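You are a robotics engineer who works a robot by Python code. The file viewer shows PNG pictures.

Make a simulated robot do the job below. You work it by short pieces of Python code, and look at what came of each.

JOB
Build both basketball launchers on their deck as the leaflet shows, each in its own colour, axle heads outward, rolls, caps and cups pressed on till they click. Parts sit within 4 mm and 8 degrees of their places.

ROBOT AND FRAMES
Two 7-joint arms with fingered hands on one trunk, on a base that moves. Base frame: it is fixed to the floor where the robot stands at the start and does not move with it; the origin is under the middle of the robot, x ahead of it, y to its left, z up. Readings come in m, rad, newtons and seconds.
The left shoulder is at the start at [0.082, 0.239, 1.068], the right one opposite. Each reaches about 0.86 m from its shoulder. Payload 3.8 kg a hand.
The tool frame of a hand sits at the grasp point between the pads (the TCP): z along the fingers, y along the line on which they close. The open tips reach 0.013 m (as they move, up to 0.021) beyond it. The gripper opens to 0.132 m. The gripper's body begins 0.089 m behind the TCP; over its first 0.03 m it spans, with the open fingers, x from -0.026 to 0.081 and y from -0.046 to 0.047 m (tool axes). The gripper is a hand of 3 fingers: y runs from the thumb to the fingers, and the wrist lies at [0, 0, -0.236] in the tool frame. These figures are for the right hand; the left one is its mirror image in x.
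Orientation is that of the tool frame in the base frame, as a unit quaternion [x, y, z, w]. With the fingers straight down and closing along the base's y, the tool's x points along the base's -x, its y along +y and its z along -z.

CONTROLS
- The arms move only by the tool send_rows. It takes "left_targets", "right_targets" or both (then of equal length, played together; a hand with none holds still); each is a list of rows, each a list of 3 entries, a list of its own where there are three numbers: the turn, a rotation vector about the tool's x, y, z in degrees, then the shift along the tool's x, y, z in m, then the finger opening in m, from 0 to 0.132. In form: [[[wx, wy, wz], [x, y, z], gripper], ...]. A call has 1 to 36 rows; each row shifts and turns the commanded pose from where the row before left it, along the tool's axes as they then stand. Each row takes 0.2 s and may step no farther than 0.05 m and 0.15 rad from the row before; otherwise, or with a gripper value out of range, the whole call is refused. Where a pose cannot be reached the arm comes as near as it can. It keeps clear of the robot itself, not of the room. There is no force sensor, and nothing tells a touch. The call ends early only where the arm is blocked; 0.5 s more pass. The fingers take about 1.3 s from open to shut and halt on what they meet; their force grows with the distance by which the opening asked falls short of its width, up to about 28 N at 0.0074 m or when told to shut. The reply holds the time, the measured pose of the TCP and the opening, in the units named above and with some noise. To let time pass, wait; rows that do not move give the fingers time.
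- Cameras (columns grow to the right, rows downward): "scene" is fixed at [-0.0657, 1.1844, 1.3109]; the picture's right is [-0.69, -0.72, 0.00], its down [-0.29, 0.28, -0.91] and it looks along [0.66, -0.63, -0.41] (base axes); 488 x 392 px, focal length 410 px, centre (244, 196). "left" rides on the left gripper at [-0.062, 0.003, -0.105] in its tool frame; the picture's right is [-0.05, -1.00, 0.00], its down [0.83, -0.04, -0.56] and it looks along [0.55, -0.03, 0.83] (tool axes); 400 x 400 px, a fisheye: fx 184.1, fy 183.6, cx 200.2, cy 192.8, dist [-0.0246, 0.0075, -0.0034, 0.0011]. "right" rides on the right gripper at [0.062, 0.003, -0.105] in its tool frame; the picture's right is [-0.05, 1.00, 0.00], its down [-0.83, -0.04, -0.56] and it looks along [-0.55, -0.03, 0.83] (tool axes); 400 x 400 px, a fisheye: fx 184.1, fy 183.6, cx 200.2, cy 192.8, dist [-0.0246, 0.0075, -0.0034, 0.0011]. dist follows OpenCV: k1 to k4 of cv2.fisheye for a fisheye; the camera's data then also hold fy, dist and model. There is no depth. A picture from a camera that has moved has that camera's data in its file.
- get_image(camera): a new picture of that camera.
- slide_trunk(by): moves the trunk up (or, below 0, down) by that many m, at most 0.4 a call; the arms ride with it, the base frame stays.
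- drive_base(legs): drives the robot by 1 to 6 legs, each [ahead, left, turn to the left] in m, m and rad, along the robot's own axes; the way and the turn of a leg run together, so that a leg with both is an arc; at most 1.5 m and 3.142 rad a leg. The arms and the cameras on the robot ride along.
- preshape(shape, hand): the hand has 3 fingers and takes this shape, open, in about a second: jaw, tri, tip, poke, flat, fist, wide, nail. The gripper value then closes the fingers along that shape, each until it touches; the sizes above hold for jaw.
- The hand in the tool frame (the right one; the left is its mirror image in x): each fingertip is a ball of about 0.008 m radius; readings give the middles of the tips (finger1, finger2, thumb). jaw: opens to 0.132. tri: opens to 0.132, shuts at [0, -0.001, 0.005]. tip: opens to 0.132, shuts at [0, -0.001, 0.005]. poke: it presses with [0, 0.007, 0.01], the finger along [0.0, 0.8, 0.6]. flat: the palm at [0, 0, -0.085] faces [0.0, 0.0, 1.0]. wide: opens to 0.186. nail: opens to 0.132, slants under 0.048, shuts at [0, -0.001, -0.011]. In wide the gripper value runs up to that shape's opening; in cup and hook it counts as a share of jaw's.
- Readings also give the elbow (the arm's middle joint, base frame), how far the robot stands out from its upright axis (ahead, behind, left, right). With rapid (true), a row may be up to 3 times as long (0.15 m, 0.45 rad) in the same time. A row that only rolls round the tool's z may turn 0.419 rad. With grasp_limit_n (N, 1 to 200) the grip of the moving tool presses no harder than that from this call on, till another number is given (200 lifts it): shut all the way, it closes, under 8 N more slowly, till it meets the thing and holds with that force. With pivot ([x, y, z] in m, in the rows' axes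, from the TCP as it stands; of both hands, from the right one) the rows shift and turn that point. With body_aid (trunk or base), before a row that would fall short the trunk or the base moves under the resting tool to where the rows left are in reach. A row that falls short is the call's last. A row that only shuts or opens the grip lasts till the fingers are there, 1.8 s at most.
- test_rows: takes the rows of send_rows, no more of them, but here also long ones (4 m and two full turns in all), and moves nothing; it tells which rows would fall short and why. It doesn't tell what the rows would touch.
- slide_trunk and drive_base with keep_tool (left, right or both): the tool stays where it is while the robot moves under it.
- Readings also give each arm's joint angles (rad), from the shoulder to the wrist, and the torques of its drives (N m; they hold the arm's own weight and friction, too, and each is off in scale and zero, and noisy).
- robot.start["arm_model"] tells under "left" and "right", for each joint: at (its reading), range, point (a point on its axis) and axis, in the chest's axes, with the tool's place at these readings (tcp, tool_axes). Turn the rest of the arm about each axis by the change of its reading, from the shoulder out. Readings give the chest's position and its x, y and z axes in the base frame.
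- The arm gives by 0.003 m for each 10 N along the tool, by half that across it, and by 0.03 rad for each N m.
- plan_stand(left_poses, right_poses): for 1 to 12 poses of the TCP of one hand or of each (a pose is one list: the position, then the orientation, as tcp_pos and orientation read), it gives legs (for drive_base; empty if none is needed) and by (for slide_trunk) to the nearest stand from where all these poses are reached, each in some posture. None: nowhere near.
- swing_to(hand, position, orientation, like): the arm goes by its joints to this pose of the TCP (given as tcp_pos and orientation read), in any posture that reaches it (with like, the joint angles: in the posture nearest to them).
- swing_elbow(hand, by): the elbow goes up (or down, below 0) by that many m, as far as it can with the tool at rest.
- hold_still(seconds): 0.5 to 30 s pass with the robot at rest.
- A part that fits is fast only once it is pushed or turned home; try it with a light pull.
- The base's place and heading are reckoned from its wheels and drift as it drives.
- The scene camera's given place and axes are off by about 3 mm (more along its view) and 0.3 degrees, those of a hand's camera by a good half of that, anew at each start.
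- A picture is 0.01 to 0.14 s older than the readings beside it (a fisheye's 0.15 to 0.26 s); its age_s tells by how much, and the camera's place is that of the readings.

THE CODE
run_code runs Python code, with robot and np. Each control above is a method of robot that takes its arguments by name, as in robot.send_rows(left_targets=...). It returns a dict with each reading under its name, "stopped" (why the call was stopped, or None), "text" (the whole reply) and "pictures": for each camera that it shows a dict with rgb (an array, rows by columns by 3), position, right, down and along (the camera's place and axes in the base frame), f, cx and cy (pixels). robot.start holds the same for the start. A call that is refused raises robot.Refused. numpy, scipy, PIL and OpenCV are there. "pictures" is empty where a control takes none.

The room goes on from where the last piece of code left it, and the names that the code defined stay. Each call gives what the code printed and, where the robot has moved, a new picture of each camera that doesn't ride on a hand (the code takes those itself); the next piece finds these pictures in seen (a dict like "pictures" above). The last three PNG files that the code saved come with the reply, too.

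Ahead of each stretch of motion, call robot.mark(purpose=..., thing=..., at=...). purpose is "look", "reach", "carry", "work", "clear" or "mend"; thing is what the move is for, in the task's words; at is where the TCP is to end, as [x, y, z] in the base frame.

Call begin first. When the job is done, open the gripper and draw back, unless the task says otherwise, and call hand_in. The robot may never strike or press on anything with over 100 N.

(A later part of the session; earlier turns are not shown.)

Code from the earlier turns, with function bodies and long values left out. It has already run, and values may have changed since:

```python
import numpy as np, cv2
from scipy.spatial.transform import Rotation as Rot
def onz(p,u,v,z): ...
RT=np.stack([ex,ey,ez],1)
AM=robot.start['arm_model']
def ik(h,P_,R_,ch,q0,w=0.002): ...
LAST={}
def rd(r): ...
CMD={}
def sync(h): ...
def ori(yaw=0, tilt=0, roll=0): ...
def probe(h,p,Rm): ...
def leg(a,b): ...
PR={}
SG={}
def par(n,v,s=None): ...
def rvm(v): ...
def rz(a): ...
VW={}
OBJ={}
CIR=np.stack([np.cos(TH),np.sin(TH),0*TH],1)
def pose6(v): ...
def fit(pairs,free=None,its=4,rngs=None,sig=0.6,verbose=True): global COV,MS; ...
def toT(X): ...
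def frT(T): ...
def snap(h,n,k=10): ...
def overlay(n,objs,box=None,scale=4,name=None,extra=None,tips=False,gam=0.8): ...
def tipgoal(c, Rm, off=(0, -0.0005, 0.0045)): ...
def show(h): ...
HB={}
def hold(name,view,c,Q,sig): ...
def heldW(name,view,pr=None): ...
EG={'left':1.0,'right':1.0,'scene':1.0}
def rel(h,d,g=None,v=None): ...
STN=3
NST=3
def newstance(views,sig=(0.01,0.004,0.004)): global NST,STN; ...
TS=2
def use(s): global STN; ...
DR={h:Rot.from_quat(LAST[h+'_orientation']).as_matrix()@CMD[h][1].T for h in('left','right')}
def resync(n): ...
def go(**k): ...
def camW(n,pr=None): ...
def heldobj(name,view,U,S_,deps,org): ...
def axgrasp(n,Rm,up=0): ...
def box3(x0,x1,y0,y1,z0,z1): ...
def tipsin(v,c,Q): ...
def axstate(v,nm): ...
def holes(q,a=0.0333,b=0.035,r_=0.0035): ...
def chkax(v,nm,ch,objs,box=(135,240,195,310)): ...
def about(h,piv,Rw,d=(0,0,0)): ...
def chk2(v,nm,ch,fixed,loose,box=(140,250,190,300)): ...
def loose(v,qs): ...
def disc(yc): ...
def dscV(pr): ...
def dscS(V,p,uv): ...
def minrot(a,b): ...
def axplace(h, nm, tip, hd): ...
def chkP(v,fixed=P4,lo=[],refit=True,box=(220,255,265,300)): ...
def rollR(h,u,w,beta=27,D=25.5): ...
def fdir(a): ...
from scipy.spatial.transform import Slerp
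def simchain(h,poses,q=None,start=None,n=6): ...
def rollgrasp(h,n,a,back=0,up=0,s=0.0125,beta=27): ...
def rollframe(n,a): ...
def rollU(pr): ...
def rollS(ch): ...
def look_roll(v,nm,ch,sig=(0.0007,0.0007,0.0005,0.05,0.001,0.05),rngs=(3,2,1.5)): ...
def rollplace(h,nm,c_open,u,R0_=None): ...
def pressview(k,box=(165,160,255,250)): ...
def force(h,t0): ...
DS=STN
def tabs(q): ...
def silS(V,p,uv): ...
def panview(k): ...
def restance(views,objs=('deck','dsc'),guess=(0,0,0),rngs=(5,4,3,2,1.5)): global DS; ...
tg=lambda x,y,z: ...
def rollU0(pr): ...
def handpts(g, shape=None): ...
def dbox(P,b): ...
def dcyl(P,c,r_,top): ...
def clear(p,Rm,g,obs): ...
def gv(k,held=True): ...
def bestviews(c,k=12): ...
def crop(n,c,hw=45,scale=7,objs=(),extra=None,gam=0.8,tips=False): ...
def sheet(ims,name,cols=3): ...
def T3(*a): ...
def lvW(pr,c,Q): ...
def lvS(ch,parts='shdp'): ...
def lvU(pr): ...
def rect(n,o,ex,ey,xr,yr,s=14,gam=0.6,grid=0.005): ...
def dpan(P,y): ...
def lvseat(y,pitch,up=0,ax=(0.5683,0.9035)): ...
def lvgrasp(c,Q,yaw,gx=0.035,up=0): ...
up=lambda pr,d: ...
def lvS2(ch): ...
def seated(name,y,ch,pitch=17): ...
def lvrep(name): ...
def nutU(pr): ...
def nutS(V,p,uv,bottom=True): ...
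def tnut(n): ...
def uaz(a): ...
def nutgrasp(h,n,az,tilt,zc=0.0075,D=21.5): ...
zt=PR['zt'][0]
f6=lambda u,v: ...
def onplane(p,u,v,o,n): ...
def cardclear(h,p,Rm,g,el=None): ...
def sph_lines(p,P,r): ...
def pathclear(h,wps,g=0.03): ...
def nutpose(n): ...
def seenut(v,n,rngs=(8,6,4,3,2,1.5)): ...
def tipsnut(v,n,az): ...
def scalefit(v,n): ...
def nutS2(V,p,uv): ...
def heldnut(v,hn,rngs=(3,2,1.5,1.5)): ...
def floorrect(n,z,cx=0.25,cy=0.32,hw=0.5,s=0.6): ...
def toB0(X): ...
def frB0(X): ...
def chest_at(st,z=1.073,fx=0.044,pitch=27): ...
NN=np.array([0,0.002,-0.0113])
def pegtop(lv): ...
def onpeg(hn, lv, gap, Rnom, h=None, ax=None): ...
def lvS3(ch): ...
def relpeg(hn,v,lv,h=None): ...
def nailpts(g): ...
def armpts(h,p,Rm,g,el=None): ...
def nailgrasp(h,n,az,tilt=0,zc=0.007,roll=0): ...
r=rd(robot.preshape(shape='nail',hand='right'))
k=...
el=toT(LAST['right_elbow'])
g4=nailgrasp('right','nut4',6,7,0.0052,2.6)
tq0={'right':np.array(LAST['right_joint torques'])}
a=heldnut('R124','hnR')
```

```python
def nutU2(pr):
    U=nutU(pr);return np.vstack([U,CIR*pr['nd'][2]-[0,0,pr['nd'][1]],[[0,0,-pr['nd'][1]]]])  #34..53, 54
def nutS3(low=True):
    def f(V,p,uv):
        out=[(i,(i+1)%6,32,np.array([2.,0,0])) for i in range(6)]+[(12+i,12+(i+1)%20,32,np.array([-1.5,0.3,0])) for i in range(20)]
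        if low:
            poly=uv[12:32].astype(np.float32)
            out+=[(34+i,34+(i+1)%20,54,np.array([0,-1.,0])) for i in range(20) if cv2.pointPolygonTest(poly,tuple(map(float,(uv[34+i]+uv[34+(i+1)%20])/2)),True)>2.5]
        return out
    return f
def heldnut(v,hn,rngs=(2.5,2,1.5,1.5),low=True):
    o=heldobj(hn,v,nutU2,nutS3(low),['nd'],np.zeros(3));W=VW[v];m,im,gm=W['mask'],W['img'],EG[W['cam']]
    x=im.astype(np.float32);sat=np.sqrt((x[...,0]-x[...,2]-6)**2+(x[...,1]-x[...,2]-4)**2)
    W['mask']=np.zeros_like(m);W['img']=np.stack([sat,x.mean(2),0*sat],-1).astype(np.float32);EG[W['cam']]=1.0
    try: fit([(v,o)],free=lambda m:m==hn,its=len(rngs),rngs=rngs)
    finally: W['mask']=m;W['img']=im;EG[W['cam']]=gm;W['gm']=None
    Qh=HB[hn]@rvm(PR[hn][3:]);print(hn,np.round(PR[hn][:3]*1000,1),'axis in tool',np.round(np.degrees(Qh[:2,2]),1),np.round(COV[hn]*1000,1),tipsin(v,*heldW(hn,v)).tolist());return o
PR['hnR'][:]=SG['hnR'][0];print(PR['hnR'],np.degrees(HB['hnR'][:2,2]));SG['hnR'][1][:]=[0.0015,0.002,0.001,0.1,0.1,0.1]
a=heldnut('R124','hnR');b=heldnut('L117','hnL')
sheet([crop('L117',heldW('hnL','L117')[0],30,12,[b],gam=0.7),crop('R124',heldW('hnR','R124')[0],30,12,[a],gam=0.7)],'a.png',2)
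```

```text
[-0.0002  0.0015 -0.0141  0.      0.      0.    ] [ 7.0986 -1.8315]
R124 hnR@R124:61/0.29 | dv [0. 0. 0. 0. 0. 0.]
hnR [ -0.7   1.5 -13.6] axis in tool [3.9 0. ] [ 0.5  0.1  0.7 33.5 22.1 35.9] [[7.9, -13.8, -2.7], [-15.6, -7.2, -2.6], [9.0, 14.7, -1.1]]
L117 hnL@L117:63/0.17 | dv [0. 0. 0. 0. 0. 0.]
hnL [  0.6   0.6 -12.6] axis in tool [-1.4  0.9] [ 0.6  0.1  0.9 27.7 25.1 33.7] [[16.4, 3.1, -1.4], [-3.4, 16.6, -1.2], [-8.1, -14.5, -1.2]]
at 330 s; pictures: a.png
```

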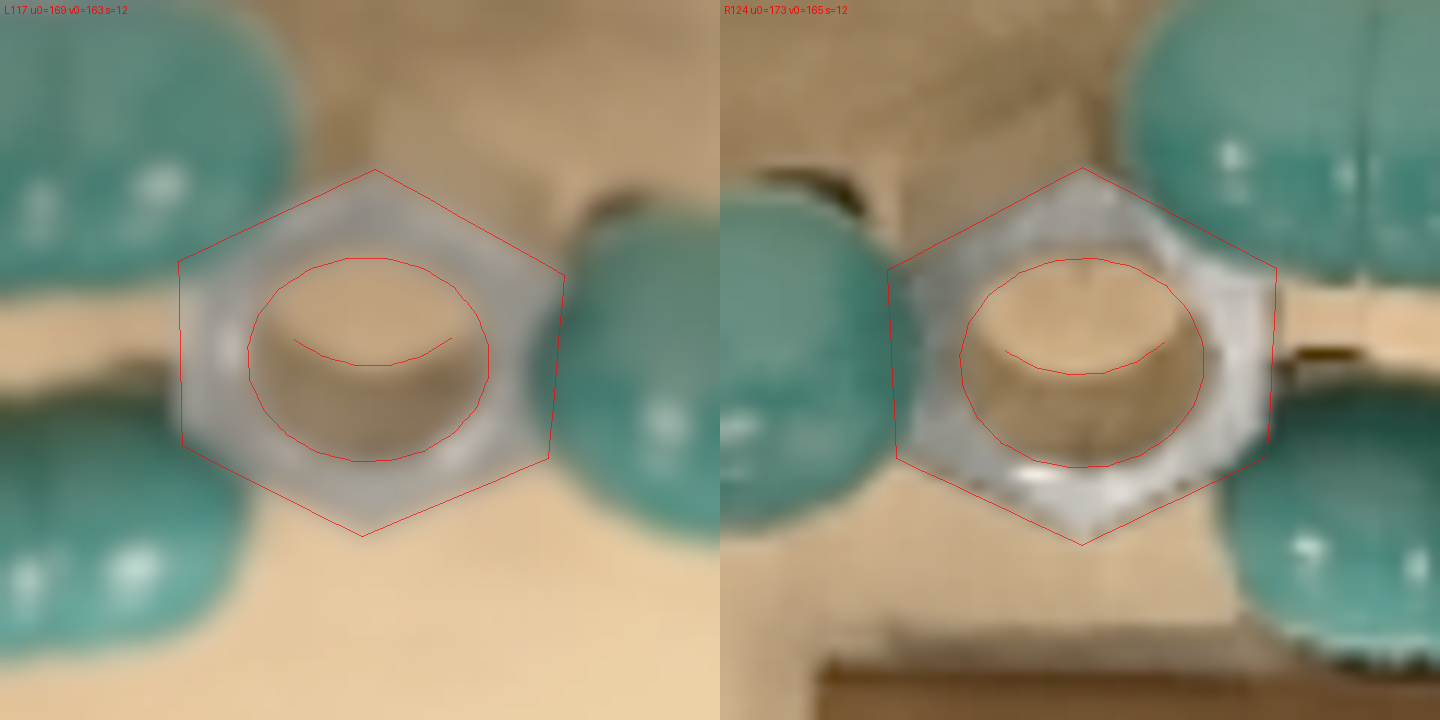

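```python
use(TS);Rc=CMD['right'][1];wa=[(frT(np.array([0.83,-0.08,0.915])),Rc,None,0.03),(frT(np.array([0.71,0.0,0.945])),ori(182,2,1),None,0.035)]
use(DS)
h1=onpeg('hnR','slP',0.007,ori(180,-12));h0=onpeg('hnR','slP',0.022,ori(180,-12))
robot.mark(purpose='carry',thing='nut',at=h1[0].tolist())
k=dict(right=wa+[(h0[0],h0[1],None,0.035),(h1[0],h1[1],None,0.012)])
use(TS);pathclear('right',k['right']);use(DS)
def regview(v,side,prev=None,rngs=(4,3,2,1.5,1.5)):
    SG['v_'+v][1][:]=[0.0015]*3+[0.004]*3
    if prev: PR['v_'+v][:]=PR['v_'+prev]
    fit([(v,x) for x in ['deck','dsc']+(['qGo','qGi'] if side=='G' else ['qPo','qPi'])],free=lambda n:n=='v_'+v,its=len(rngs),rngs=rngs)
if go(test=True,**k):
    go(**k);snap('right','R125');regview('R125','P')
    a=heldnut('R125','hnR',low=False)
    fit([('L108','slP'),('R125','slPn')],free=lambda n:n=='slP',its=3,rngs=[2,1.5,1.5]);lvrep('slP');relpeg('hnR','R125','slP')
    overlay('R125',[a,'slP','deck','dsc','qPo','qPi'],(110,90,290,270),7,'a.png',gam=0.7)
```

```text
right card clearance/part/elbow z [(18.0, 55, 1.08), (35.2, 60, 1.088), (74.1, 61, 1.091), (122.0, 62, 1.084)]
18 rows: ['every row is in reach']
right t 334.0 at [619.5 186.8 933.1] err [1.9 1.  1.7] rot [ 0.19 -0.05  0.08] grip 0.0119 
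    q [1.913, 1.098, -1.072, 1.986, -1.201, 1.747, -0.182] tq [13.48, 4.07, 5.53, -0.96, 0.25, -0.04, -0.15] 
    tips [[11.7, 10.3, -10.6], [-11.4, 15.1, -11.7], [0.2, -15.4, -11.8]]
R125 deck:104/0.19 dsc:76/0.41 qPo:25/0.47 qPi:35/0.29 | dv [-2.1 -2.4 -1.3  3.4  2.4 -1.5]
R125 hnR@R125:50/0.35 | dv [-2.1 -2.4 -1.3  3.4  2.4 -1.5]
hnR [ -0.    1.7 -14. ] axis in tool [ 4.6 -0.9] [ 0.5  0.1  0.8 47.3 31.2 36.1] [[7.2, -12.8, -2.6], [-15.7, -7.4, -3.4], [7.6, 15.3, -1.9]]
L108 slP:115/0.19 | dv [-0.5 -2.3 -1.3  2.8 -0.1 -1.9]
R125 slPn:55/0.32 | dv [-2.1 -2.4 -1.3  3.4  2.4 -1.5]
slP axle pt [0.5685 0.1849 0.9027] angles [ 0.8 15.2 -0.2] peg top [0.6153 0.1843 0.9285] dish [0.5262 0.1848 0.9219]
underside from peg top [-0.7 -0.6  7.6] tilt [0.8 0.6]
at 334 s; pictures: scene, a.png
```

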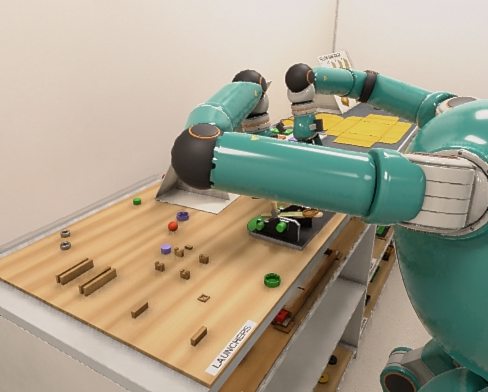

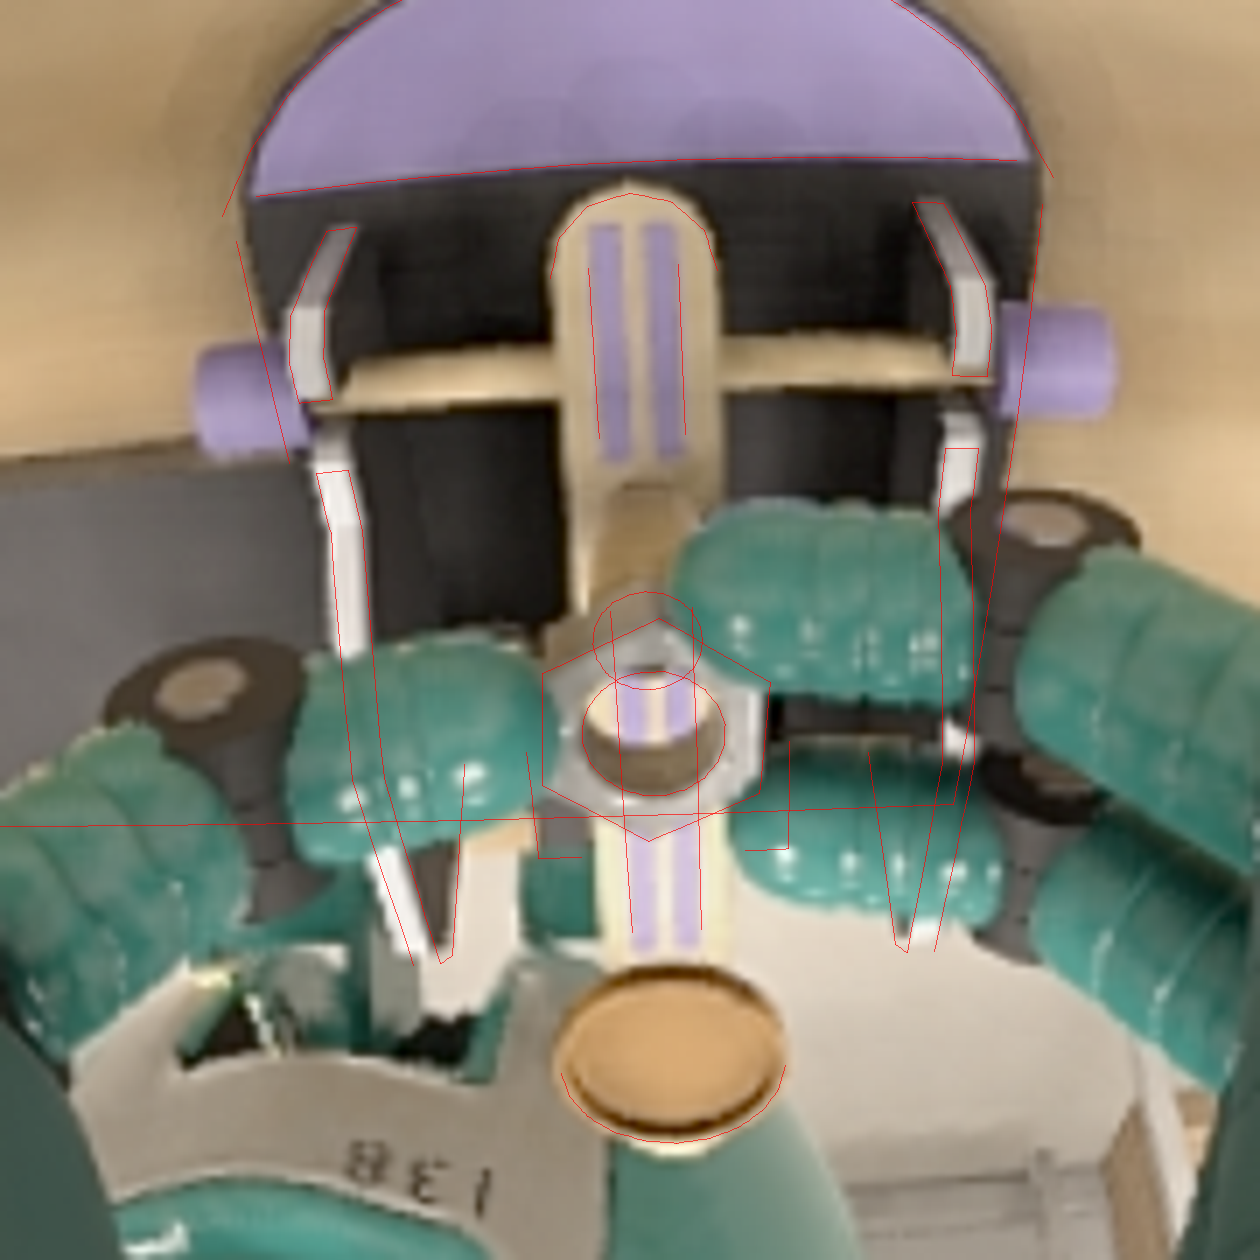

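```python
old=PR['slP'].copy()
par('slP',old,[0.001,0.001,0.0004,0.01,0.008,0.02])
fit([('R125','slPn')],free=lambda n:n=='slP',its=3,rngs=[2.5,2,1.5]);lvrep('slP');relpeg('hnR','R125','slP')
c,Q=pose6(PR['slP']);ex=lvW(PR,c,Q)
sheet([overlay('R125',[a],(175,105,230,215),10,gam=0.7,extra=ex),overlay('L118',[],(175,105,230,215),10,gam=0.7,extra=lvW(PR,*pose6(PR['slG'])))],'a.png',2)
```

```text
R125 slPn:54/0.21 | dv [-2.1 -2.4 -1.3  3.4  2.4 -1.5]
slP axle pt [0.5693 0.1849 0.9025] angles [ 0.8 15.1 -0.3] peg top [0.6161 0.1843 0.9284] dish [0.527  0.1849 0.9216]
underside from peg top [-1.4 -0.6  7.5] tilt [0.9 0.6]
at 334 s; pictures: a.png
```

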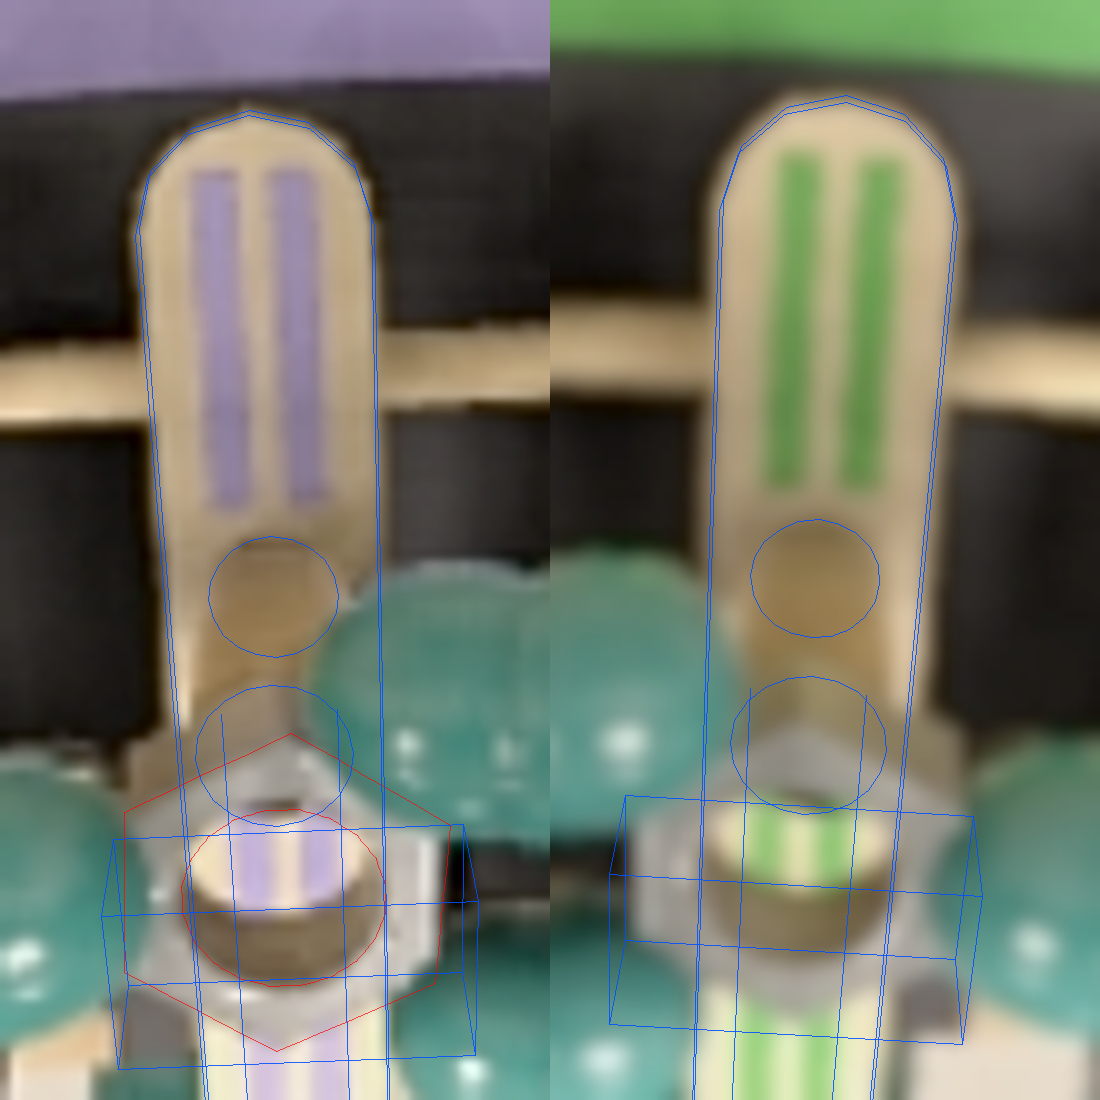

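```python
resync('R125')
tq0={'right':np.array(LAST['right_joint torques'])}
Rn=CMD['right'][1];w1=onpeg('hnR','slP',0.003,Rn);w2=onpeg('hnR','slP',-0.004,Rn)
go(right=[(w1[0],w1[1],None,0.003),(w2[0],w2[1],None,0.002)]);snap('right','R126');force('right',tq0['right'])
regview('R126','P','R125',(2,1.5,1.5));a=heldnut('R126','hnR',low=False);relpeg('hnR','R126','slP')
overlay('R126',[a,'slP'],(150,110,250,260),7,'a.png',gam=0.7)
```

```text
resync right [616.5 185.6 931.3] d [-1.  -0.2 -0.1] [ 0.41 -0.01 -0.04]
right t 335.9 at [617.8 188.1 921.4] err [2.7 1.7 1.5] rot [-0.31  0.1   0.33] grip 0.0115 
    q [1.887, 1.103, -1.075, 2.016, -1.232, 1.716, -0.176] tq [13.94, 4.87, 5.06, 0.06, 0.17, -0.11, -0.12] 
    tips [[11.7, 10.3, -10.6], [-11.4, 15.1, -11.7], [-0.5, -15.7, -11.4]]
right F [-0.1 -0.  -0.5] Jy [ 0.11 -0.32  0.15  0.01  0.04 -0.23 -0.  ] res [ 0.65  0.84 -0.31  0.98 -0.07 -0.08  0.03]
R126 deck:105/0.28 dsc:75/0.50 qPo:32/0.40 qPi:45/0.37 | dv [-1.9 -2.5 -2.1  1.3  0.9 -2.8]
R126 hnR@R126:50/0.41 | dv [-1.9 -2.5 -2.1  1.3  0.9 -2.8]
hnR [ -0.1   1.5 -13.8] axis in tool [ 4.8 -1.4] [ 0.6  0.1  0.8 46.8 32.4 38.4] [[7.3, -12.9, -2.4], [-15.7, -7.7, -3.4], [6.9, 15.8, -2.0]]
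underside from peg top [ 0.9  0.3 -4.7] tilt [0.3 0.7]
at 336 s; pictures: scene, a.png
```

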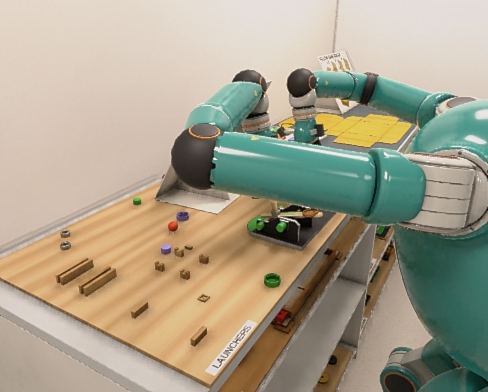

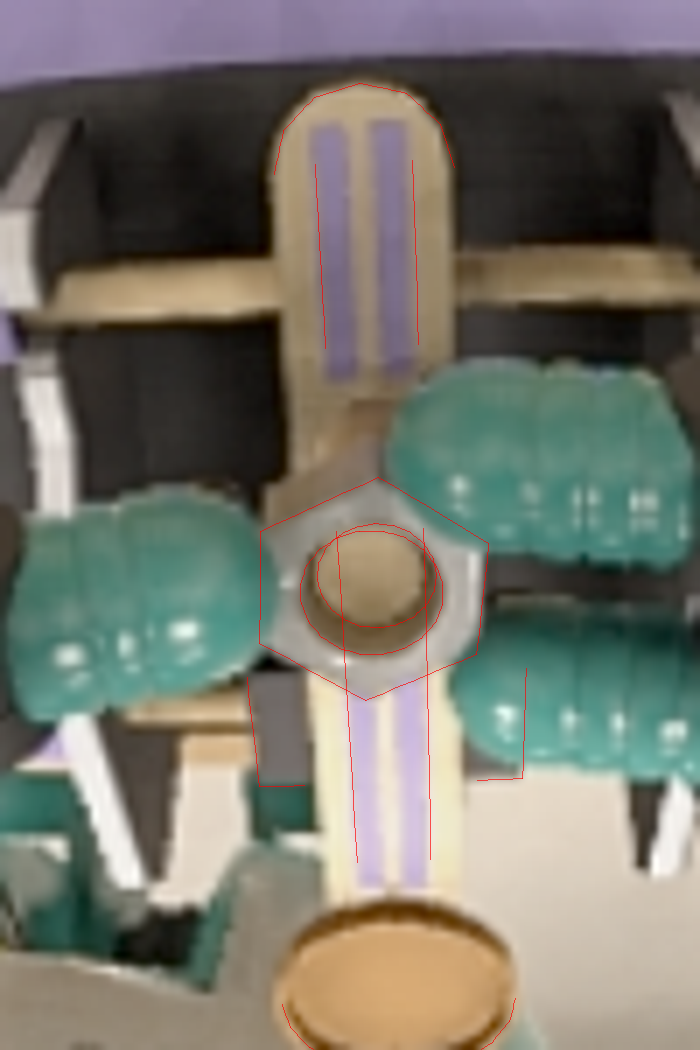

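```python
resync('R126')
Rn=CMD['right'][1];w3=onpeg('hnR','slP',-0.016,Rn)
go(right=[(w3[0],w3[1],None,0.004)],rest=1,quiet=True)
robot.mark(purpose='clear',thing='nut',at=(w3[0]+[0.01,0,0.04]).tolist())
go(grip={'right':0.024},rest=1,quiet=True)
ax=pegtop('slP')[1][:,2]
go(right=[rel('right',ax*0.04,0.029,0.012)]);snap('right','R127');regview('R127','P','R126',(3,2,1.5))
overlay('R127',['slPn'],(90,60,310,280),4,'a.png',gam=0.7)
use(TS)
for n in('capG','capP','cupG','cupP','ball1','ball2'): print(n,PR[n],OBJ[n][0])
bestviews([1.02,0.296,0.87],6);bestviews([0.982,0.456,0.87],6)
p=camW('L110');print('table back',onz(p,200,146,zt),'next',[np.round(onz(p,200,v,zt-0.002),3) for v in(135,125,115,105,95)])
overlay('L110',[],None,3,'b.png')
```

```text
resync right [615.8 186.6 919.2] d [ 0.7  0.2 -0.7] [-0.15  0.09  0.21]
right t 340.1 at [621.8 185.8 949.1] err [-0.6 -0.1  2. ] rot [-0.52 -0.16 -0.2 ] grip 0.027 
    q [1.93, 1.107, -1.042, 1.976, -1.189, 1.763, -0.18] tq [13.85, 3.52, 5.09, -1.08, 0.19, -0.06, -0.11] 
    tips [[11.7, 21.6, -11.3], [-12.5, 22.2, -11.3], [0.0, -22.8, -11.6]]
R127 deck:104/0.19 dsc:67/0.41 qPo:22/0.26 qPi:36/0.27 | dv [-0.6 -1.6 -2.2  4.3 -1.3 -3.1]
capG [0.9823 0.4562] ['capG', 'dcap', 'zt']
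capP [0.7639 0.6   ] ['capP', 'dcap', 'zt']
cupG [0.5256 0.5842] ['cupG', 'dcup', 'zt']
cupP [0.8282 0.4627] ['cupP', 'dcup', 'zt']
ball1 [0.8086 0.522 ] ['ball1', 'rball', 'zt']
ball2 [1.0198 0.2965] ['ball2', 'rball', 'zt']
(np.float64(0.289), 'L4', 29, [233.0, 107.0], [1.01, 0.35, 1.15], 1)
(np.float64(0.294), 'L69', 58, [342.0, 75.0], [0.79, 0.43, 1.0], 2)
(np.float64(0.362), 'L3', 35, [152.0, 91.0], [1.0, 0.21, 1.22], 1)
(np.float64(0.469), 'R36', 58, [383.0, 208.0], [0.62, 0.46, 1.05], 4)
(np.float64(0.5), 'R18', 37, [145.0, 295.0], [0.85, -0.16, 0.99], 2)
(np.float64(0.501), 'R17', 37, [143.0, 295.0], [0.85, -0.16, 0.99], 2)
(np.float64(0.195), 'L70', 34, [236.0, 92.0], [0.82, 0.44, 0.98], 2)
(np.float64(0.195), 'L71', 34, [236.0, 92.0], [0.82, 0.44, 0.98], 2)
(np.float64(0.231), 'L69', 33, [233.0, 93.0], [0.79, 0.43, 1.0], 2)
(np.float64(0.238), 'L113', 58, [383.0, 193.0], [0.99, 0.64, 1.03], 2)
(np.float64(0.305), 'L4', 30, [130.0, 130.0], [1.01, 0.35, 1.15], 1)
(np.float64(0.317), 'R88', 59, [352.0, 301.0], [0.71, 0.57, 1.0], 2)
table back [1.0342 0.6664 0.8597] next [array([1.044, 0.667, 0.858]), array([1.053, 0.668, 0.858]), array([1.062, 0.668, 0.858]), array([1.072, 0.669, 0.858]), array([1.082, 0.669, 0.858])]
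at 340 s; pictures: scene, a.png, b.png
```

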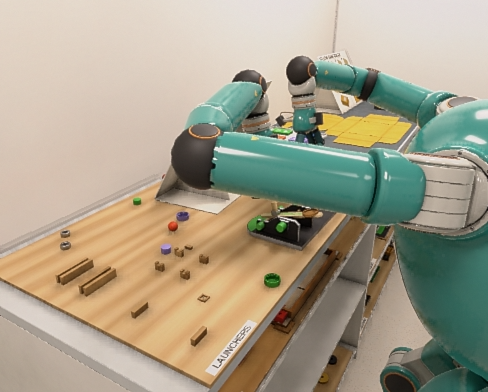

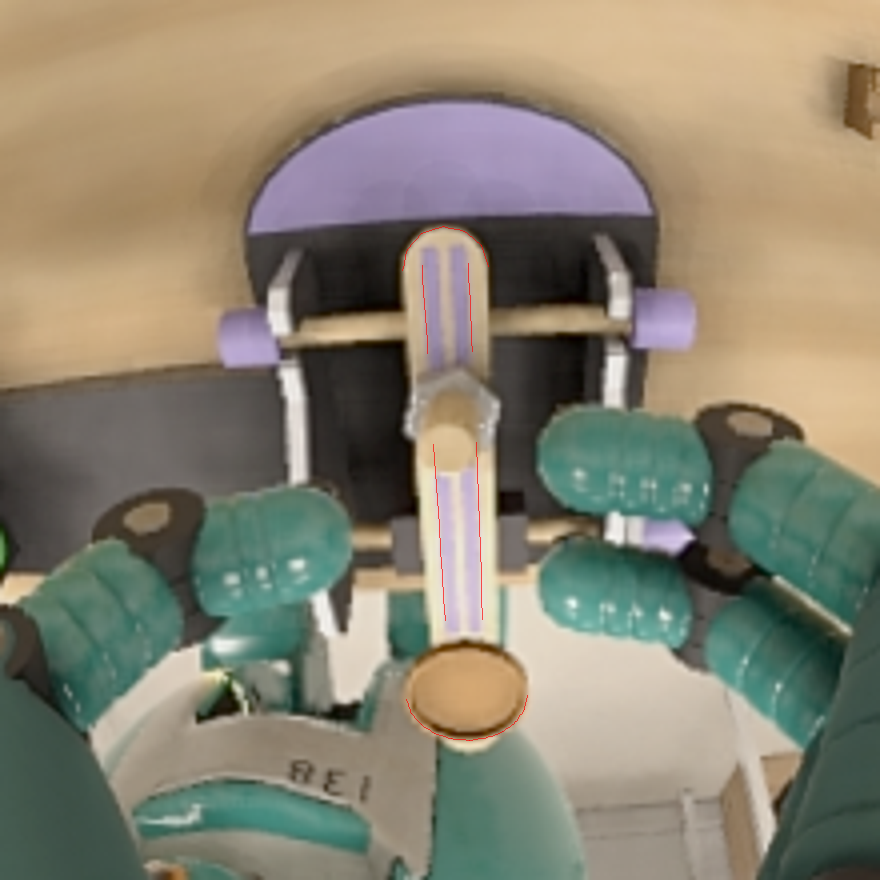

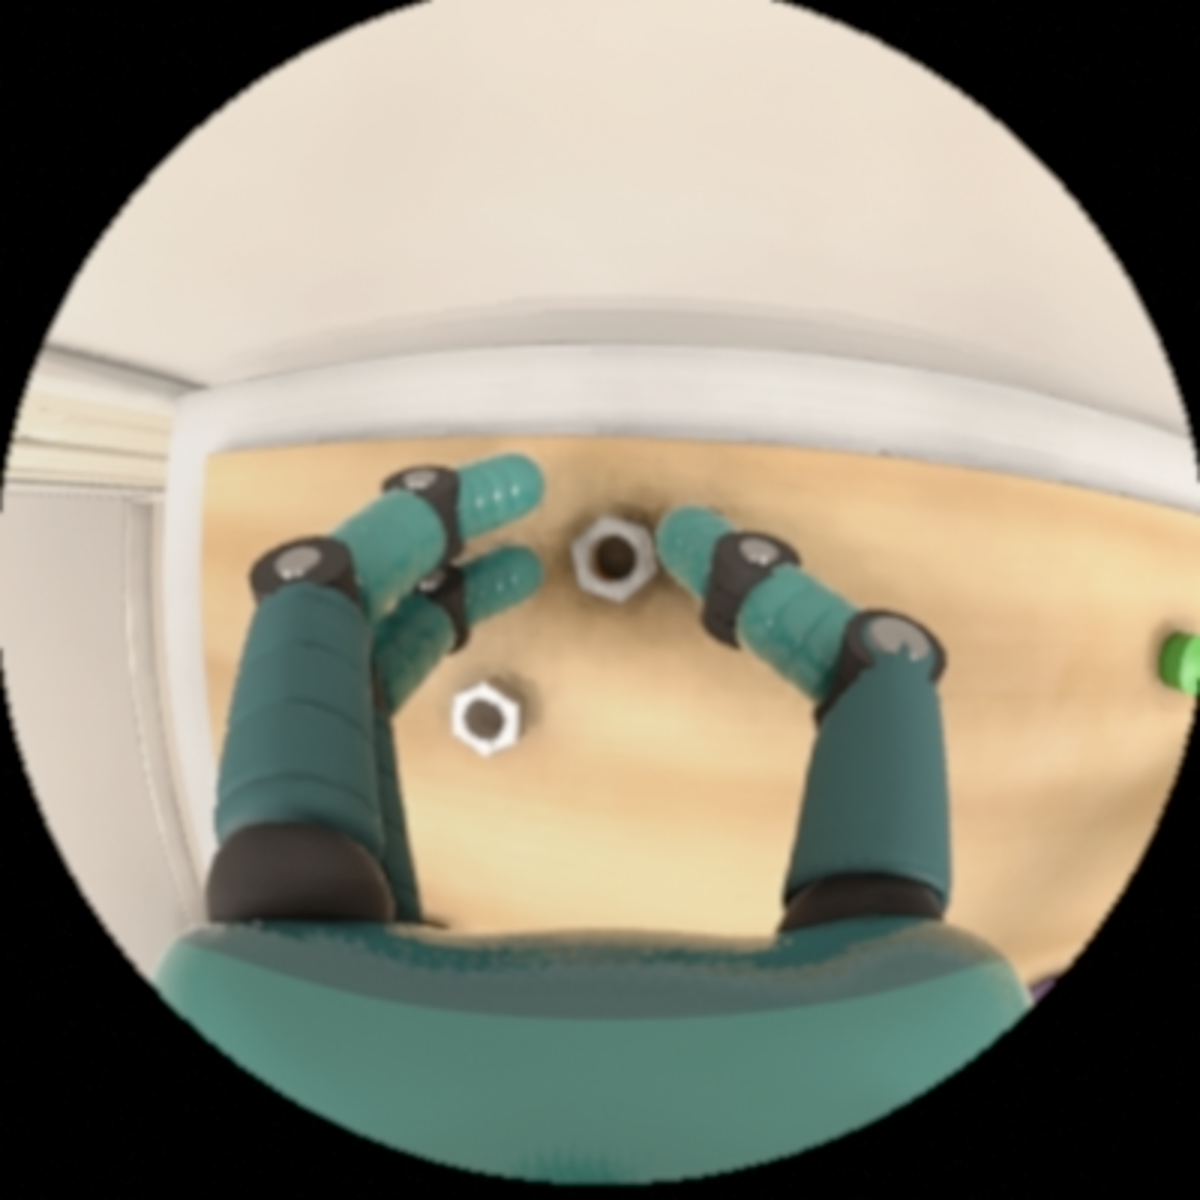

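```python
print('wall',onz(p,200,99,0.1),onz(p,200,113,0.0),p['position'])
use(TS)
def Tp(c,Rm,off=NN): return tipgoal(c,Rm,off),Rm
def deck2tab(X):
    use(DS);b=frT(np.array(X,float));use(TS);return toT(b)
pG=deck2tab([0.616,0.396,0.945]);pP=deck2tab([0.616,0.185,0.945]);dG=deck2tab([0.527,0.396,0.932]);dP=deck2tab([0.527,0.185,0.932])
PL={'N3':Tp([0.9992,0.6598,0.866],ori(17,3)),'N2':Tp([0.9563,0.6945,0.866],ori(-2,1)),'capG':Tp([0.982,0.456,0.867],ori(0,3,-3)),'capP':Tp([0.764,0.6,0.867],ori(0)),
 'pegG':Tp(pG,ori(0,-14)),'pegP':Tp(pP,ori(0,-14)),'dishG':Tp(dG,ori(0,-15)),'dishP':Tp(dP,ori(0,-15)),'cupP':Tp([0.828,0.463,0.867],ori(0,3,-3)),'cupG':Tp([0.5256,0.584,0.867],ori(0)),
 'ball1':Tp([0.809,0.522,0.871],ori(0)),'ball2':Tp([1.02,0.2965,0.871],ori(-75,15,-32))}
PRr={k:Tp(v,ori(180,-15)) for k,v in dict(pegG=pG,pegP=pP,dishG=dG,dishP=dP).items()};PRr['cupG']=Tp([0.5256,0.584,0.867],ori(200))
qL=np.array([1.85,0.95,-1.2,1.3,-1.6,1.6,-0.6]);qR=qL.copy()
for st in((0.205,0.32,-35),(0.205,0.40,-28),(0.205,0.40,-35),(0.205,0.46,-30),(0.205,0.50,-35)):
    ch=chest_at(st);print(st)
    for h,PS,q0 in(('left',PL,qL),('right',PRr,qR)):
        s=''
        for n,(p_,Rm) in PS.items():
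            q,e,an,el=ik(h,p_,Rm,ch,q0,w=0.002);rg=np.array(AM[h]['range']);mg=np.minimum(q-rg[:,0],rg[:,1]-q)
            s+=' %s:%s q4 %.2f m%d %.2f c%d |'%(n,'ok' if e<0.001 and an<0.5 else 'NO %.3f'%e,q[3],np.argmin(mg)+1,mg.min(),min(99,cardclear(h,p_,Rm,0.03,el)[0]))
        print('  ',h,s)
```

```text
wall [1.4431 0.822  0.1   ] [1.3972 0.8368 0.    ] [1.0069 0.6396 1.0046]
(0.205, 0.32, -35)
   left  N3:ok q4 0.64 m6 0.55 c99 | N2:ok q4 0.88 m6 0.64 c99 | capG:ok q4 1.12 m6 0.57 c16 | capP:ok q4 2.04 m2 0.22 c99 | pegG:ok q4 2.41 m4 0.11 c99 | pegP:ok q4 2.01 m6 0.42 c37 | dishG:NO 0.009 q4 2.51 m4 0.00 c99 | dishP:ok q4 2.23 m4 0.28 c30 | cupP:ok q4 1.93 m4 0.59 c25 | cupG:NO 0.049 q4 2.51 m4 0.00 c99 | ball1:ok q4 1.94 m2 0.47 c72 | ball2:ok q4 1.17 m7 0.83 c-5 |
   right  pegG:NO 0.003 q4 0.42 m2 0.00 c95 | pegP:ok q4 1.21 m6 0.11 c99 | dishG:ok q4 1.15 m2 0.19 c99 | dishP:ok q4 1.68 m6 0.21 c99 | cupG:NO 0.035 q4 1.09 m2 0.00 c99 |
(0.205, 0.4, -28)
   left  N3:ok q4 0.73 m6 0.49 c99 | N2:ok q4 1.01 m6 0.53 c99 | capG:ok q4 0.90 m6 0.48 c16 | capP:ok q4 2.06 m4 0.45 c99 | pegG:ok q4 2.20 m4 0.31 c99 | pegP:ok q4 1.61 m6 0.34 c59 | dishG:ok q4 2.47 m4 0.05 c99 | dishP:ok q4 1.84 m6 0.46 c66 | cupP:ok q4 1.80 m6 0.59 c25 | cupG:NO 0.045 q4 2.51 m2 0.00 c99 | ball1:ok q4 1.87 m6 0.58 c72 | ball2:ok q4 0.88 m4 0.85 c-5 |
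   right  pegG:ok q4 1.06 m6 0.15 c95 | pegP:ok q4 1.45 m6 0.10 c99 | dishG:ok q4 1.53 m6 0.27 c99 | dishP:ok q4 1.88 m6 0.20 c99 | cupG:ok q4 1.12 m2 0.02 c99 |
(0.205, 0.4, -35)
   left  N3:ok q4 0.88 m6 0.57 c99 | N2:ok q4 1.10 m6 0.64 c99 | capG:ok q4 1.08 m6 0.52 c16 | capP:ok q4 2.12 m2 0.38 c99 | pegG:ok q4 2.30 m4 0.21 c99 | pegP:ok q4 1.75 m6 0.38 c40 | dishG:NO 0.003 q4 2.51 m4 0.00 c99 | dishP:ok q4 1.96 m6 0.49 c42 | cupP:ok q4 1.90 m4 0.61 c25 | cupG:NO 0.055 q4 2.51 m2 0.00 c99 | ball1:ok q4 1.95 m4 0.56 c72 | ball2:ok q4 1.08 m7 0.94 c-5 |
   right  pegG:ok q4 0.85 m6 0.13 c95 | pegP:ok q4 1.28 m6 0.09 c99 | dishG:ok q4 1.41 m6 0.24 c99 | dishP:ok q4 1.75 m6 0.17 c99 | cupG:NO 0.002 q4 1.04 m2 0.00 c99 |
(0.205, 0.46, -30)
   left  N3:ok q4 0.86 m6 0.50 c99 | N2:ok q4 1.12 m6 0.53 c99 | capG:ok q4 0.85 m6 0.47 c16 | capP:ok q4 2.08 m4 0.43 c99 | pegG:ok q4 2.10 m4 0.41 c99 | pegP:ok q4 1.40 m6 0.32 c69 | dishG:ok q4 2.35 m4 0.16 c99 | dishP:ok q4 1.62 m6 0.42 c82 | cupP:ok q4 1.76 m6 0.55 c25 | cupG:NO 0.034 q4 2.51 m4 0.00 c99 | ball1:ok q4 1.85 m6 0.53 c72 | ball2:ok q4 0.77 m4 0.74 c-5 |
   right  pegG:ok q4 1.17 m6 0.14 c95 | pegP:ok q4 1.41 m6 0.08 c99 | dishG:ok q4 1.64 m6 0.25 c99 | dishP:ok q4 1.85 m6 0.16 c99 | cupG:ok q4 1.37 m2 0.18 c99 |
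(0.205, 0.5, -35)
   left  N3:ok q4 0.98 m6 0.53 c99 | N2:ok q4 1.23 m6 0.59 c99 | capG:ok q4 0.91 m6 0.48 c16 | capP:ok q4 2.13 m4 0.38 c99 | pegG:ok q4 2.09 m4 0.43 c98 | pegP:ok q4 1.33 m6 0.31 c68 | dishG:ok q4 2.32 m4 0.20 c99 | dishP:ok q4 1.55 m6 0.42 c82 | cupP:ok q4 1.78 m6 0.56 c25 | cupG:NO 0.048 q4 2.51 m4 0.00 c99 | ball1:ok q4 1.88 m6 0.55 c72 | ball2:ok q4 0.81 m4 0.78 c-5 |
   right  pegG:ok q4 1.13 m6 0.12 c95 | pegP:ok q4 1.26 m6 0.05 c99 | dishG:ok q4 1.62 m6 0.22 c99 | dishP:ok q4 1.73 m6 0.12 c99 | cupG:ok q4 1.46 m2 0.23 c99 |
at 340 s; pictures: none, as the robot has not moved
```

```python
pl=lambda pr:np.r_[pr[0],Rot.from_matrix(pr[1]).as_quat()].tolist()
PL['ball2']=Tp([1.02,0.2965,0.871],ori(-60,8,-32))
def stand(L,Rr):
    r=robot.plan_stand(left_poses=[pl(PL[k]) for k in L],**({'right_poses':[pl(PRr[k]) for k in Rr]} if Rr else {}));print(L,Rr,r['text'][:400])
stand(['N3','N2','capG','pegG','pegP'],[])
stand(['N3','N2','capG','pegG','pegP','ball2','dishP','cupP'],['cupG','dishG','dishP'])
```

```text
['N3', 'N2', 'capG', 'pegG', 'pegP'] [] legs: None
by: None
['N3', 'N2', 'capG', 'pegG', 'pegP', 'ball2', 'dishP', 'cupP'] ['cupG', 'dishG', 'dishP'] legs: None
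by: None
at 340 s; pictures: scene
```

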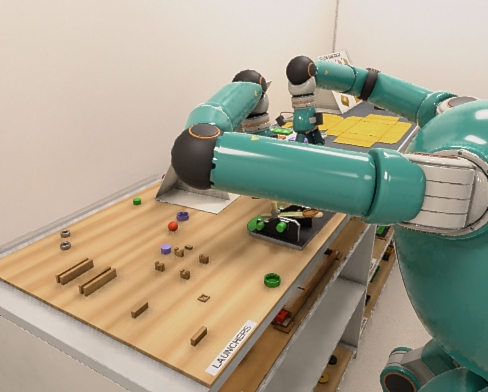

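```python
stand(['N3'],[]);stand(['N2'],[]);stand(['capG'],[]);stand(['ball2'],[]);stand(['N2','pegG'],[]);stand(['cupG'],[]);stand(['cupP'],['cupG'])
```

```text
['N3'] [] legs: [[0.375, 0.9, 0.0], [0.0, 0.0, -1.571]]
by: 0.0
['N2'] [] legs: [[-0.075, 0.3, 0.0], [0.0, 0.0, -1.047]]
by: 0.0
['capG'] [] legs: [[-0.075, 0.075, 0.0], [0.0, 0.0, -1.047]]
by: 0.0
['ball2'] [] legs: None
by: None
['N2', 'pegG'] [] legs: [[-0.075, 0.225, 0.0], [0.0, 0.0, -1.047]]
by: 0.0
['cupG'] [] legs: []
by: 0.0
['cupP'] ['cupG'] legs: [[-0.075, 0.225, 0.0], [0.0, 0.0, -0.524]]
by: 0.0
at 340 s; pictures: scene
```

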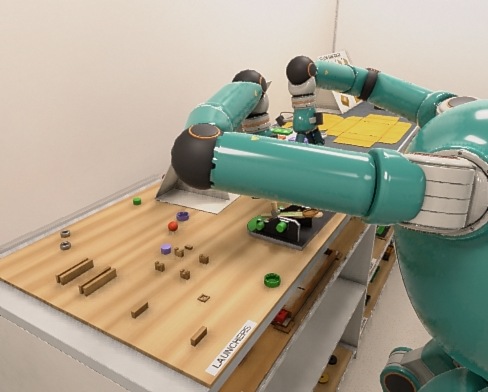

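```python
use(TS)
robot.mark(purpose='reach',thing='far nut',at=PL['N3'][0].tolist())
k=dict(left=[(frT(np.array([0.63,0.42,0.962])),ori(2,-10),None,0.02),(frT(np.array([0.72,0.58,0.965])),ori(8,0),None)],right=[(frT(np.array([0.62,0.16,0.968])),ori(180,-9),None,0.02),(frT(np.array([0.58,0.03,0.975])),ori(175,0),None)])
pathclear('left',k['left']);pathclear('right',k['right'])
if go(test=True,**k):
    go(rest=0,quiet=True,**k)
    x,y,hd=LAST['robot x, y, heading'];b0=np.r_[toT([x,y,0])[:2],np.degrees(hd-PR['st%d'%TS][0])];print(b0)
    lg=leg(b0,(0.203,0.465,-30));print(lg)
    r=rd(robot.drive_base(legs=[lg],keep_tool='both'));print(r['stopped'],r['text'][-600:])
    for h in('left','right'): g=CMD[h][2];sync(h);CMD[h][2]=g;show(h)
    x,y,hd=LAST['robot x, y, heading'];print(np.r_[toT([x,y,0])[:2],np.degrees(hd-PR['st%d'%TS][0])])
```

```text
left card clearance/part/elbow z [(95.3, 63, 1.121), (94.0, 62, 1.135)]
right card clearance/part/elbow z [(115.3, 61, 1.121), (121.8, 61, 1.134)]
10 rows: ['every row is in reach']
[ 0.2091  0.3224 -0.6261]
[-0.04401677645589568, 0.13746547452990607, -0.512672065568281]
None 092, -0.001, 0.004]
right_grip_width: 0.027
right_shape: nail
right_fingertips: [[0.0117, 0.0216, -0.0113], [-0.0125, 0.0222, -0.0113], [0.0, -0.0228, -0.0116]]
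right_joint angles: [1.984, 1.101, -1.079, 1.593, -1.424, 1.827, -1.028]
right_joint torques: [15.37, 4.93, 5.2, -0.36, 0.06, -0.2, -0.11]
right_elbow: [0.3103, 0.0305, 1.1369]
trunk travel left (down, up): [-0.376, 0.105]
robot x, y, heading: [0.0655, 0.5149, -0.248]
stands out: [0.628, 0.28, 0.614, 0.477]
chest position: [0.105, 0.5007, 1.0759]
chest axes: [[0.8666, -0.2188, -0.4484], [0.2448, 0.9696, 0.0], [0.4348, -0.1098, 0.8938]]
left t 347.1 at [720.3 569.5 964.8] err [0. 0. 0.] rot [0. 0. 0.] grip 0.0277 
    q [1.745, 1.888, -0.997, 2.157, -1.199, 1.635, -0.152] tq [6.68, 4.65, 5.29, -2.03, 0.05, -0.09, -0.06] 
    tips [[-12.1, 22.1, -11.0], [11.9, 22.3, -10.9], [-0.5, -23.2, -11.6]]
right t 347.1 at [576.9  24.4 977.1] err [0. 0. 0.] rot [0. 0. 0.] grip 0.027 
    q [1.984, 1.101, -1.079, 1.593, -1.424, 1.827, -1.028] tq [15.37, 4.93, 5.2, -0.36, 0.06, -0.2, -0.11] 
    tips [[11.7, 21.6, -11.3], [-12.5, 22.2, -11.3], [0.0, -22.8, -11.6]]
[  0.2068   0.4672 -30.8782]
at 347 s; pictures: scene
```

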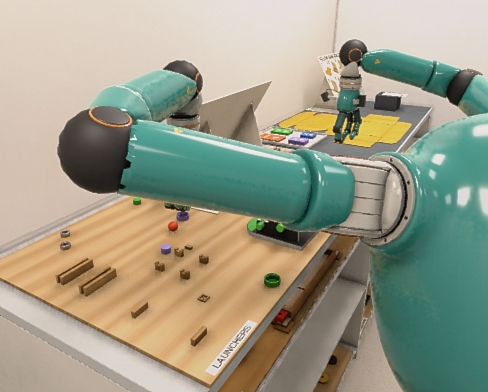

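```python
use(TS);snap('left','L128');snap('right','R128')
sheet([overlay('L128',['tab','capP','cupG','cupP','ball1'],None,2),overlay('R128',['tab'],None,2)],'a.png',2)
print(DR)
```

```text
{'left': array([[ 1.    , -0.0033,  0.0004],
       [ 0.0033,  1.    , -0.0019],
       [-0.0004,  0.0019,  1.    ]]), 'right': array([[ 1.    ,  0.0014, -0.003 ],
       [-0.0014,  1.    ,  0.0058],
       [ 0.003 , -0.0058,  1.    ]])}
at 347 s; pictures: a.png
```

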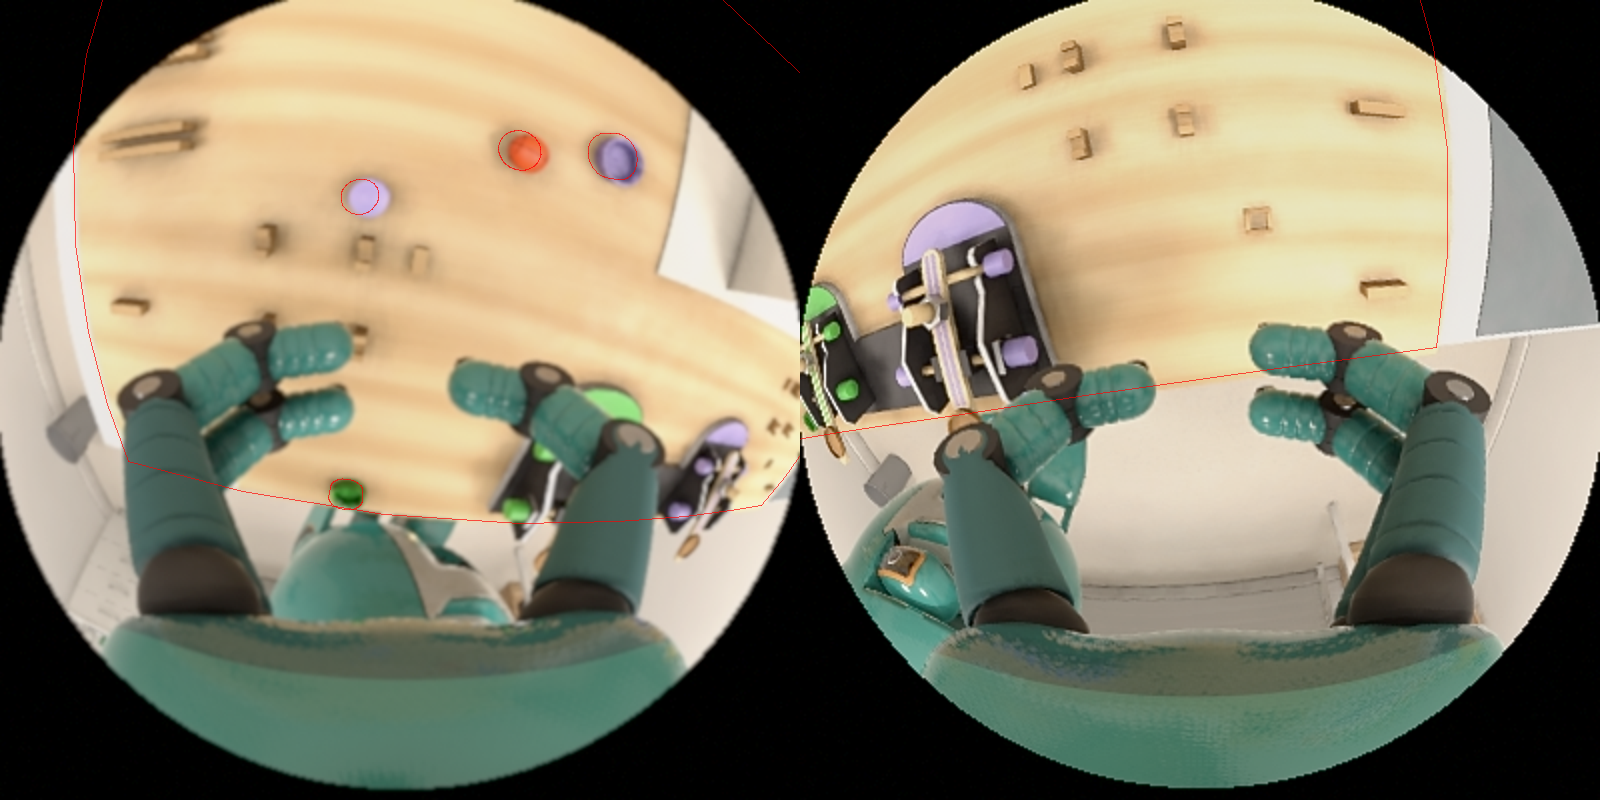

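```python
def retable(pairs,rngs=(6,4,3,2,1.5)):
    global TS,DS,NST
    views=list(dict.fromkeys(v for v,_ in pairs));t0=PR['st%d'%TS].copy();d0=PR['st%d'%DS].copy()
    use(TS);newstance(views,sig=(0.02,0.01,0.01));TS=STN
    fit(pairs,free=lambda n:n=='st%d'%TS,its=len(rngs),rngs=rngs,verbose=False)
    fit(pairs,free=lambda n:n=='st%d'%TS or n in['v_'+v for v in views],its=2,rngs=[2,1.5]);t1=PR['st%d'%TS].copy()
    # table->deck map stays:  D = (T - o_t0) Rz(t0)^T Rz(d0) + o_d0
    M=rz(t0[0]).T@rz(d0[0]);o=(np.r_[t1[1:],0]-np.r_[t0[1:],0])@M+np.r_[d0[1:],0]
    NST+=1;DS=NST;par('st%d'%DS,[t1[0]-t0[0]+d0[0],o[0],o[1]],(0.003,0.002,0.002));use(TS);print('table',TS,t0,t1,'deck',DS,PR['st%d'%DS])
retable([('L128',x) for x in('tab','capP','cupG','cupP','ball1')]+[('R128','tab')])
VW['R128']['st']=DS;PR['v_R128'][:]=0
fit([('R128',x) for x in('deck','dsc','qPo','qPi')],free=lambda n:n=='v_R128',its=3,rngs=[3,2,1.5])
use(TS)
g3=nailgrasp('left','nut3',17,2)
k=dict(left=[(g3[0]+RT@[-0.02,-0.005,0.05],g3[1],0.029),(g3[0]+[0,0,0.018],g3[1],0.029,0.016)]);pathclear('left',k['left'])
for n,Rm in (('cupG',ori(200)),('cupG',ori(180)),('cupG',ori(150))): print(probe('right',*Tp([0.5256,0.584,0.867],Rm)))
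robot.mark(purpose='reach',thing='far nut',at=g3[0].tolist())
if go(test=True,**k):
    go(**k);snap('left','L129');seenut('L129','nut3');seenut('L129','nut2');print(tipsnut('L129','nut3',17))
    crop('L129',nutpose('nut3')[0],100,5,['nut3','nut2'],tips=True).save('a.png')
```

```text
L128 tab:36/0.19 capP:22/0.78 cupG:24/0.28 cupP:22/0.27 ball1:38/0.19 | dv [ 0.   0.  -0.1  0.8  0.6  0.3]
R128 tab:31/0.18 | dv [ 0.  -0.   0.  -0.1 -0.  -0.1]
table 10 [ 0.2909 -0.0036 -0.0073] [ 0.2806  0.0021 -0.0108] deck 11 [ 0.2564  0.0102 -0.0298]
R128 deck:58/0.16 dsc:26/0.21 qPo:52/0.30 qPi:50/0.44 | dv [-1.3  0.2 -0.9 -2.5  0.4  0.7]
left card clearance/part/elbow z [(138.7, 47, 1.116), (193.9, 47, 1.099)]
every row is in reach
every row is in reach
every row is in reach
15 rows: ['every row is in reach']
left t 350.3 at [1000.6  658.3  872.4] err [ 0.5  0.3 -1. ] rot [ 0.02  0.28 -0.01] grip 0.0277 
    q [1.663, 1.367, -1.087, 0.792, -1.553, 1.59, -0.911] tq [13.38, 8.43, 4.55, -0.2, 0.06, -0.12, -0.02] 
    tips [[-12.1, 22.1, -11.0], [11.9, 22.3, -10.9], [-0.5, -23.2, -11.6]]
L129 nut3:55/0.47 | dv [0. 0. 0. 0. 0. 0.]
nut3 [1.0004 0.6597] 46.4
nut2 [0.9563 0.6945] 28.0
[[10.4, 20.5, 24.3], [-13.6, 20.3, 23.6], [-0.3, -25.0, 25.0]]
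at 350 s; pictures: scene, a.png
```

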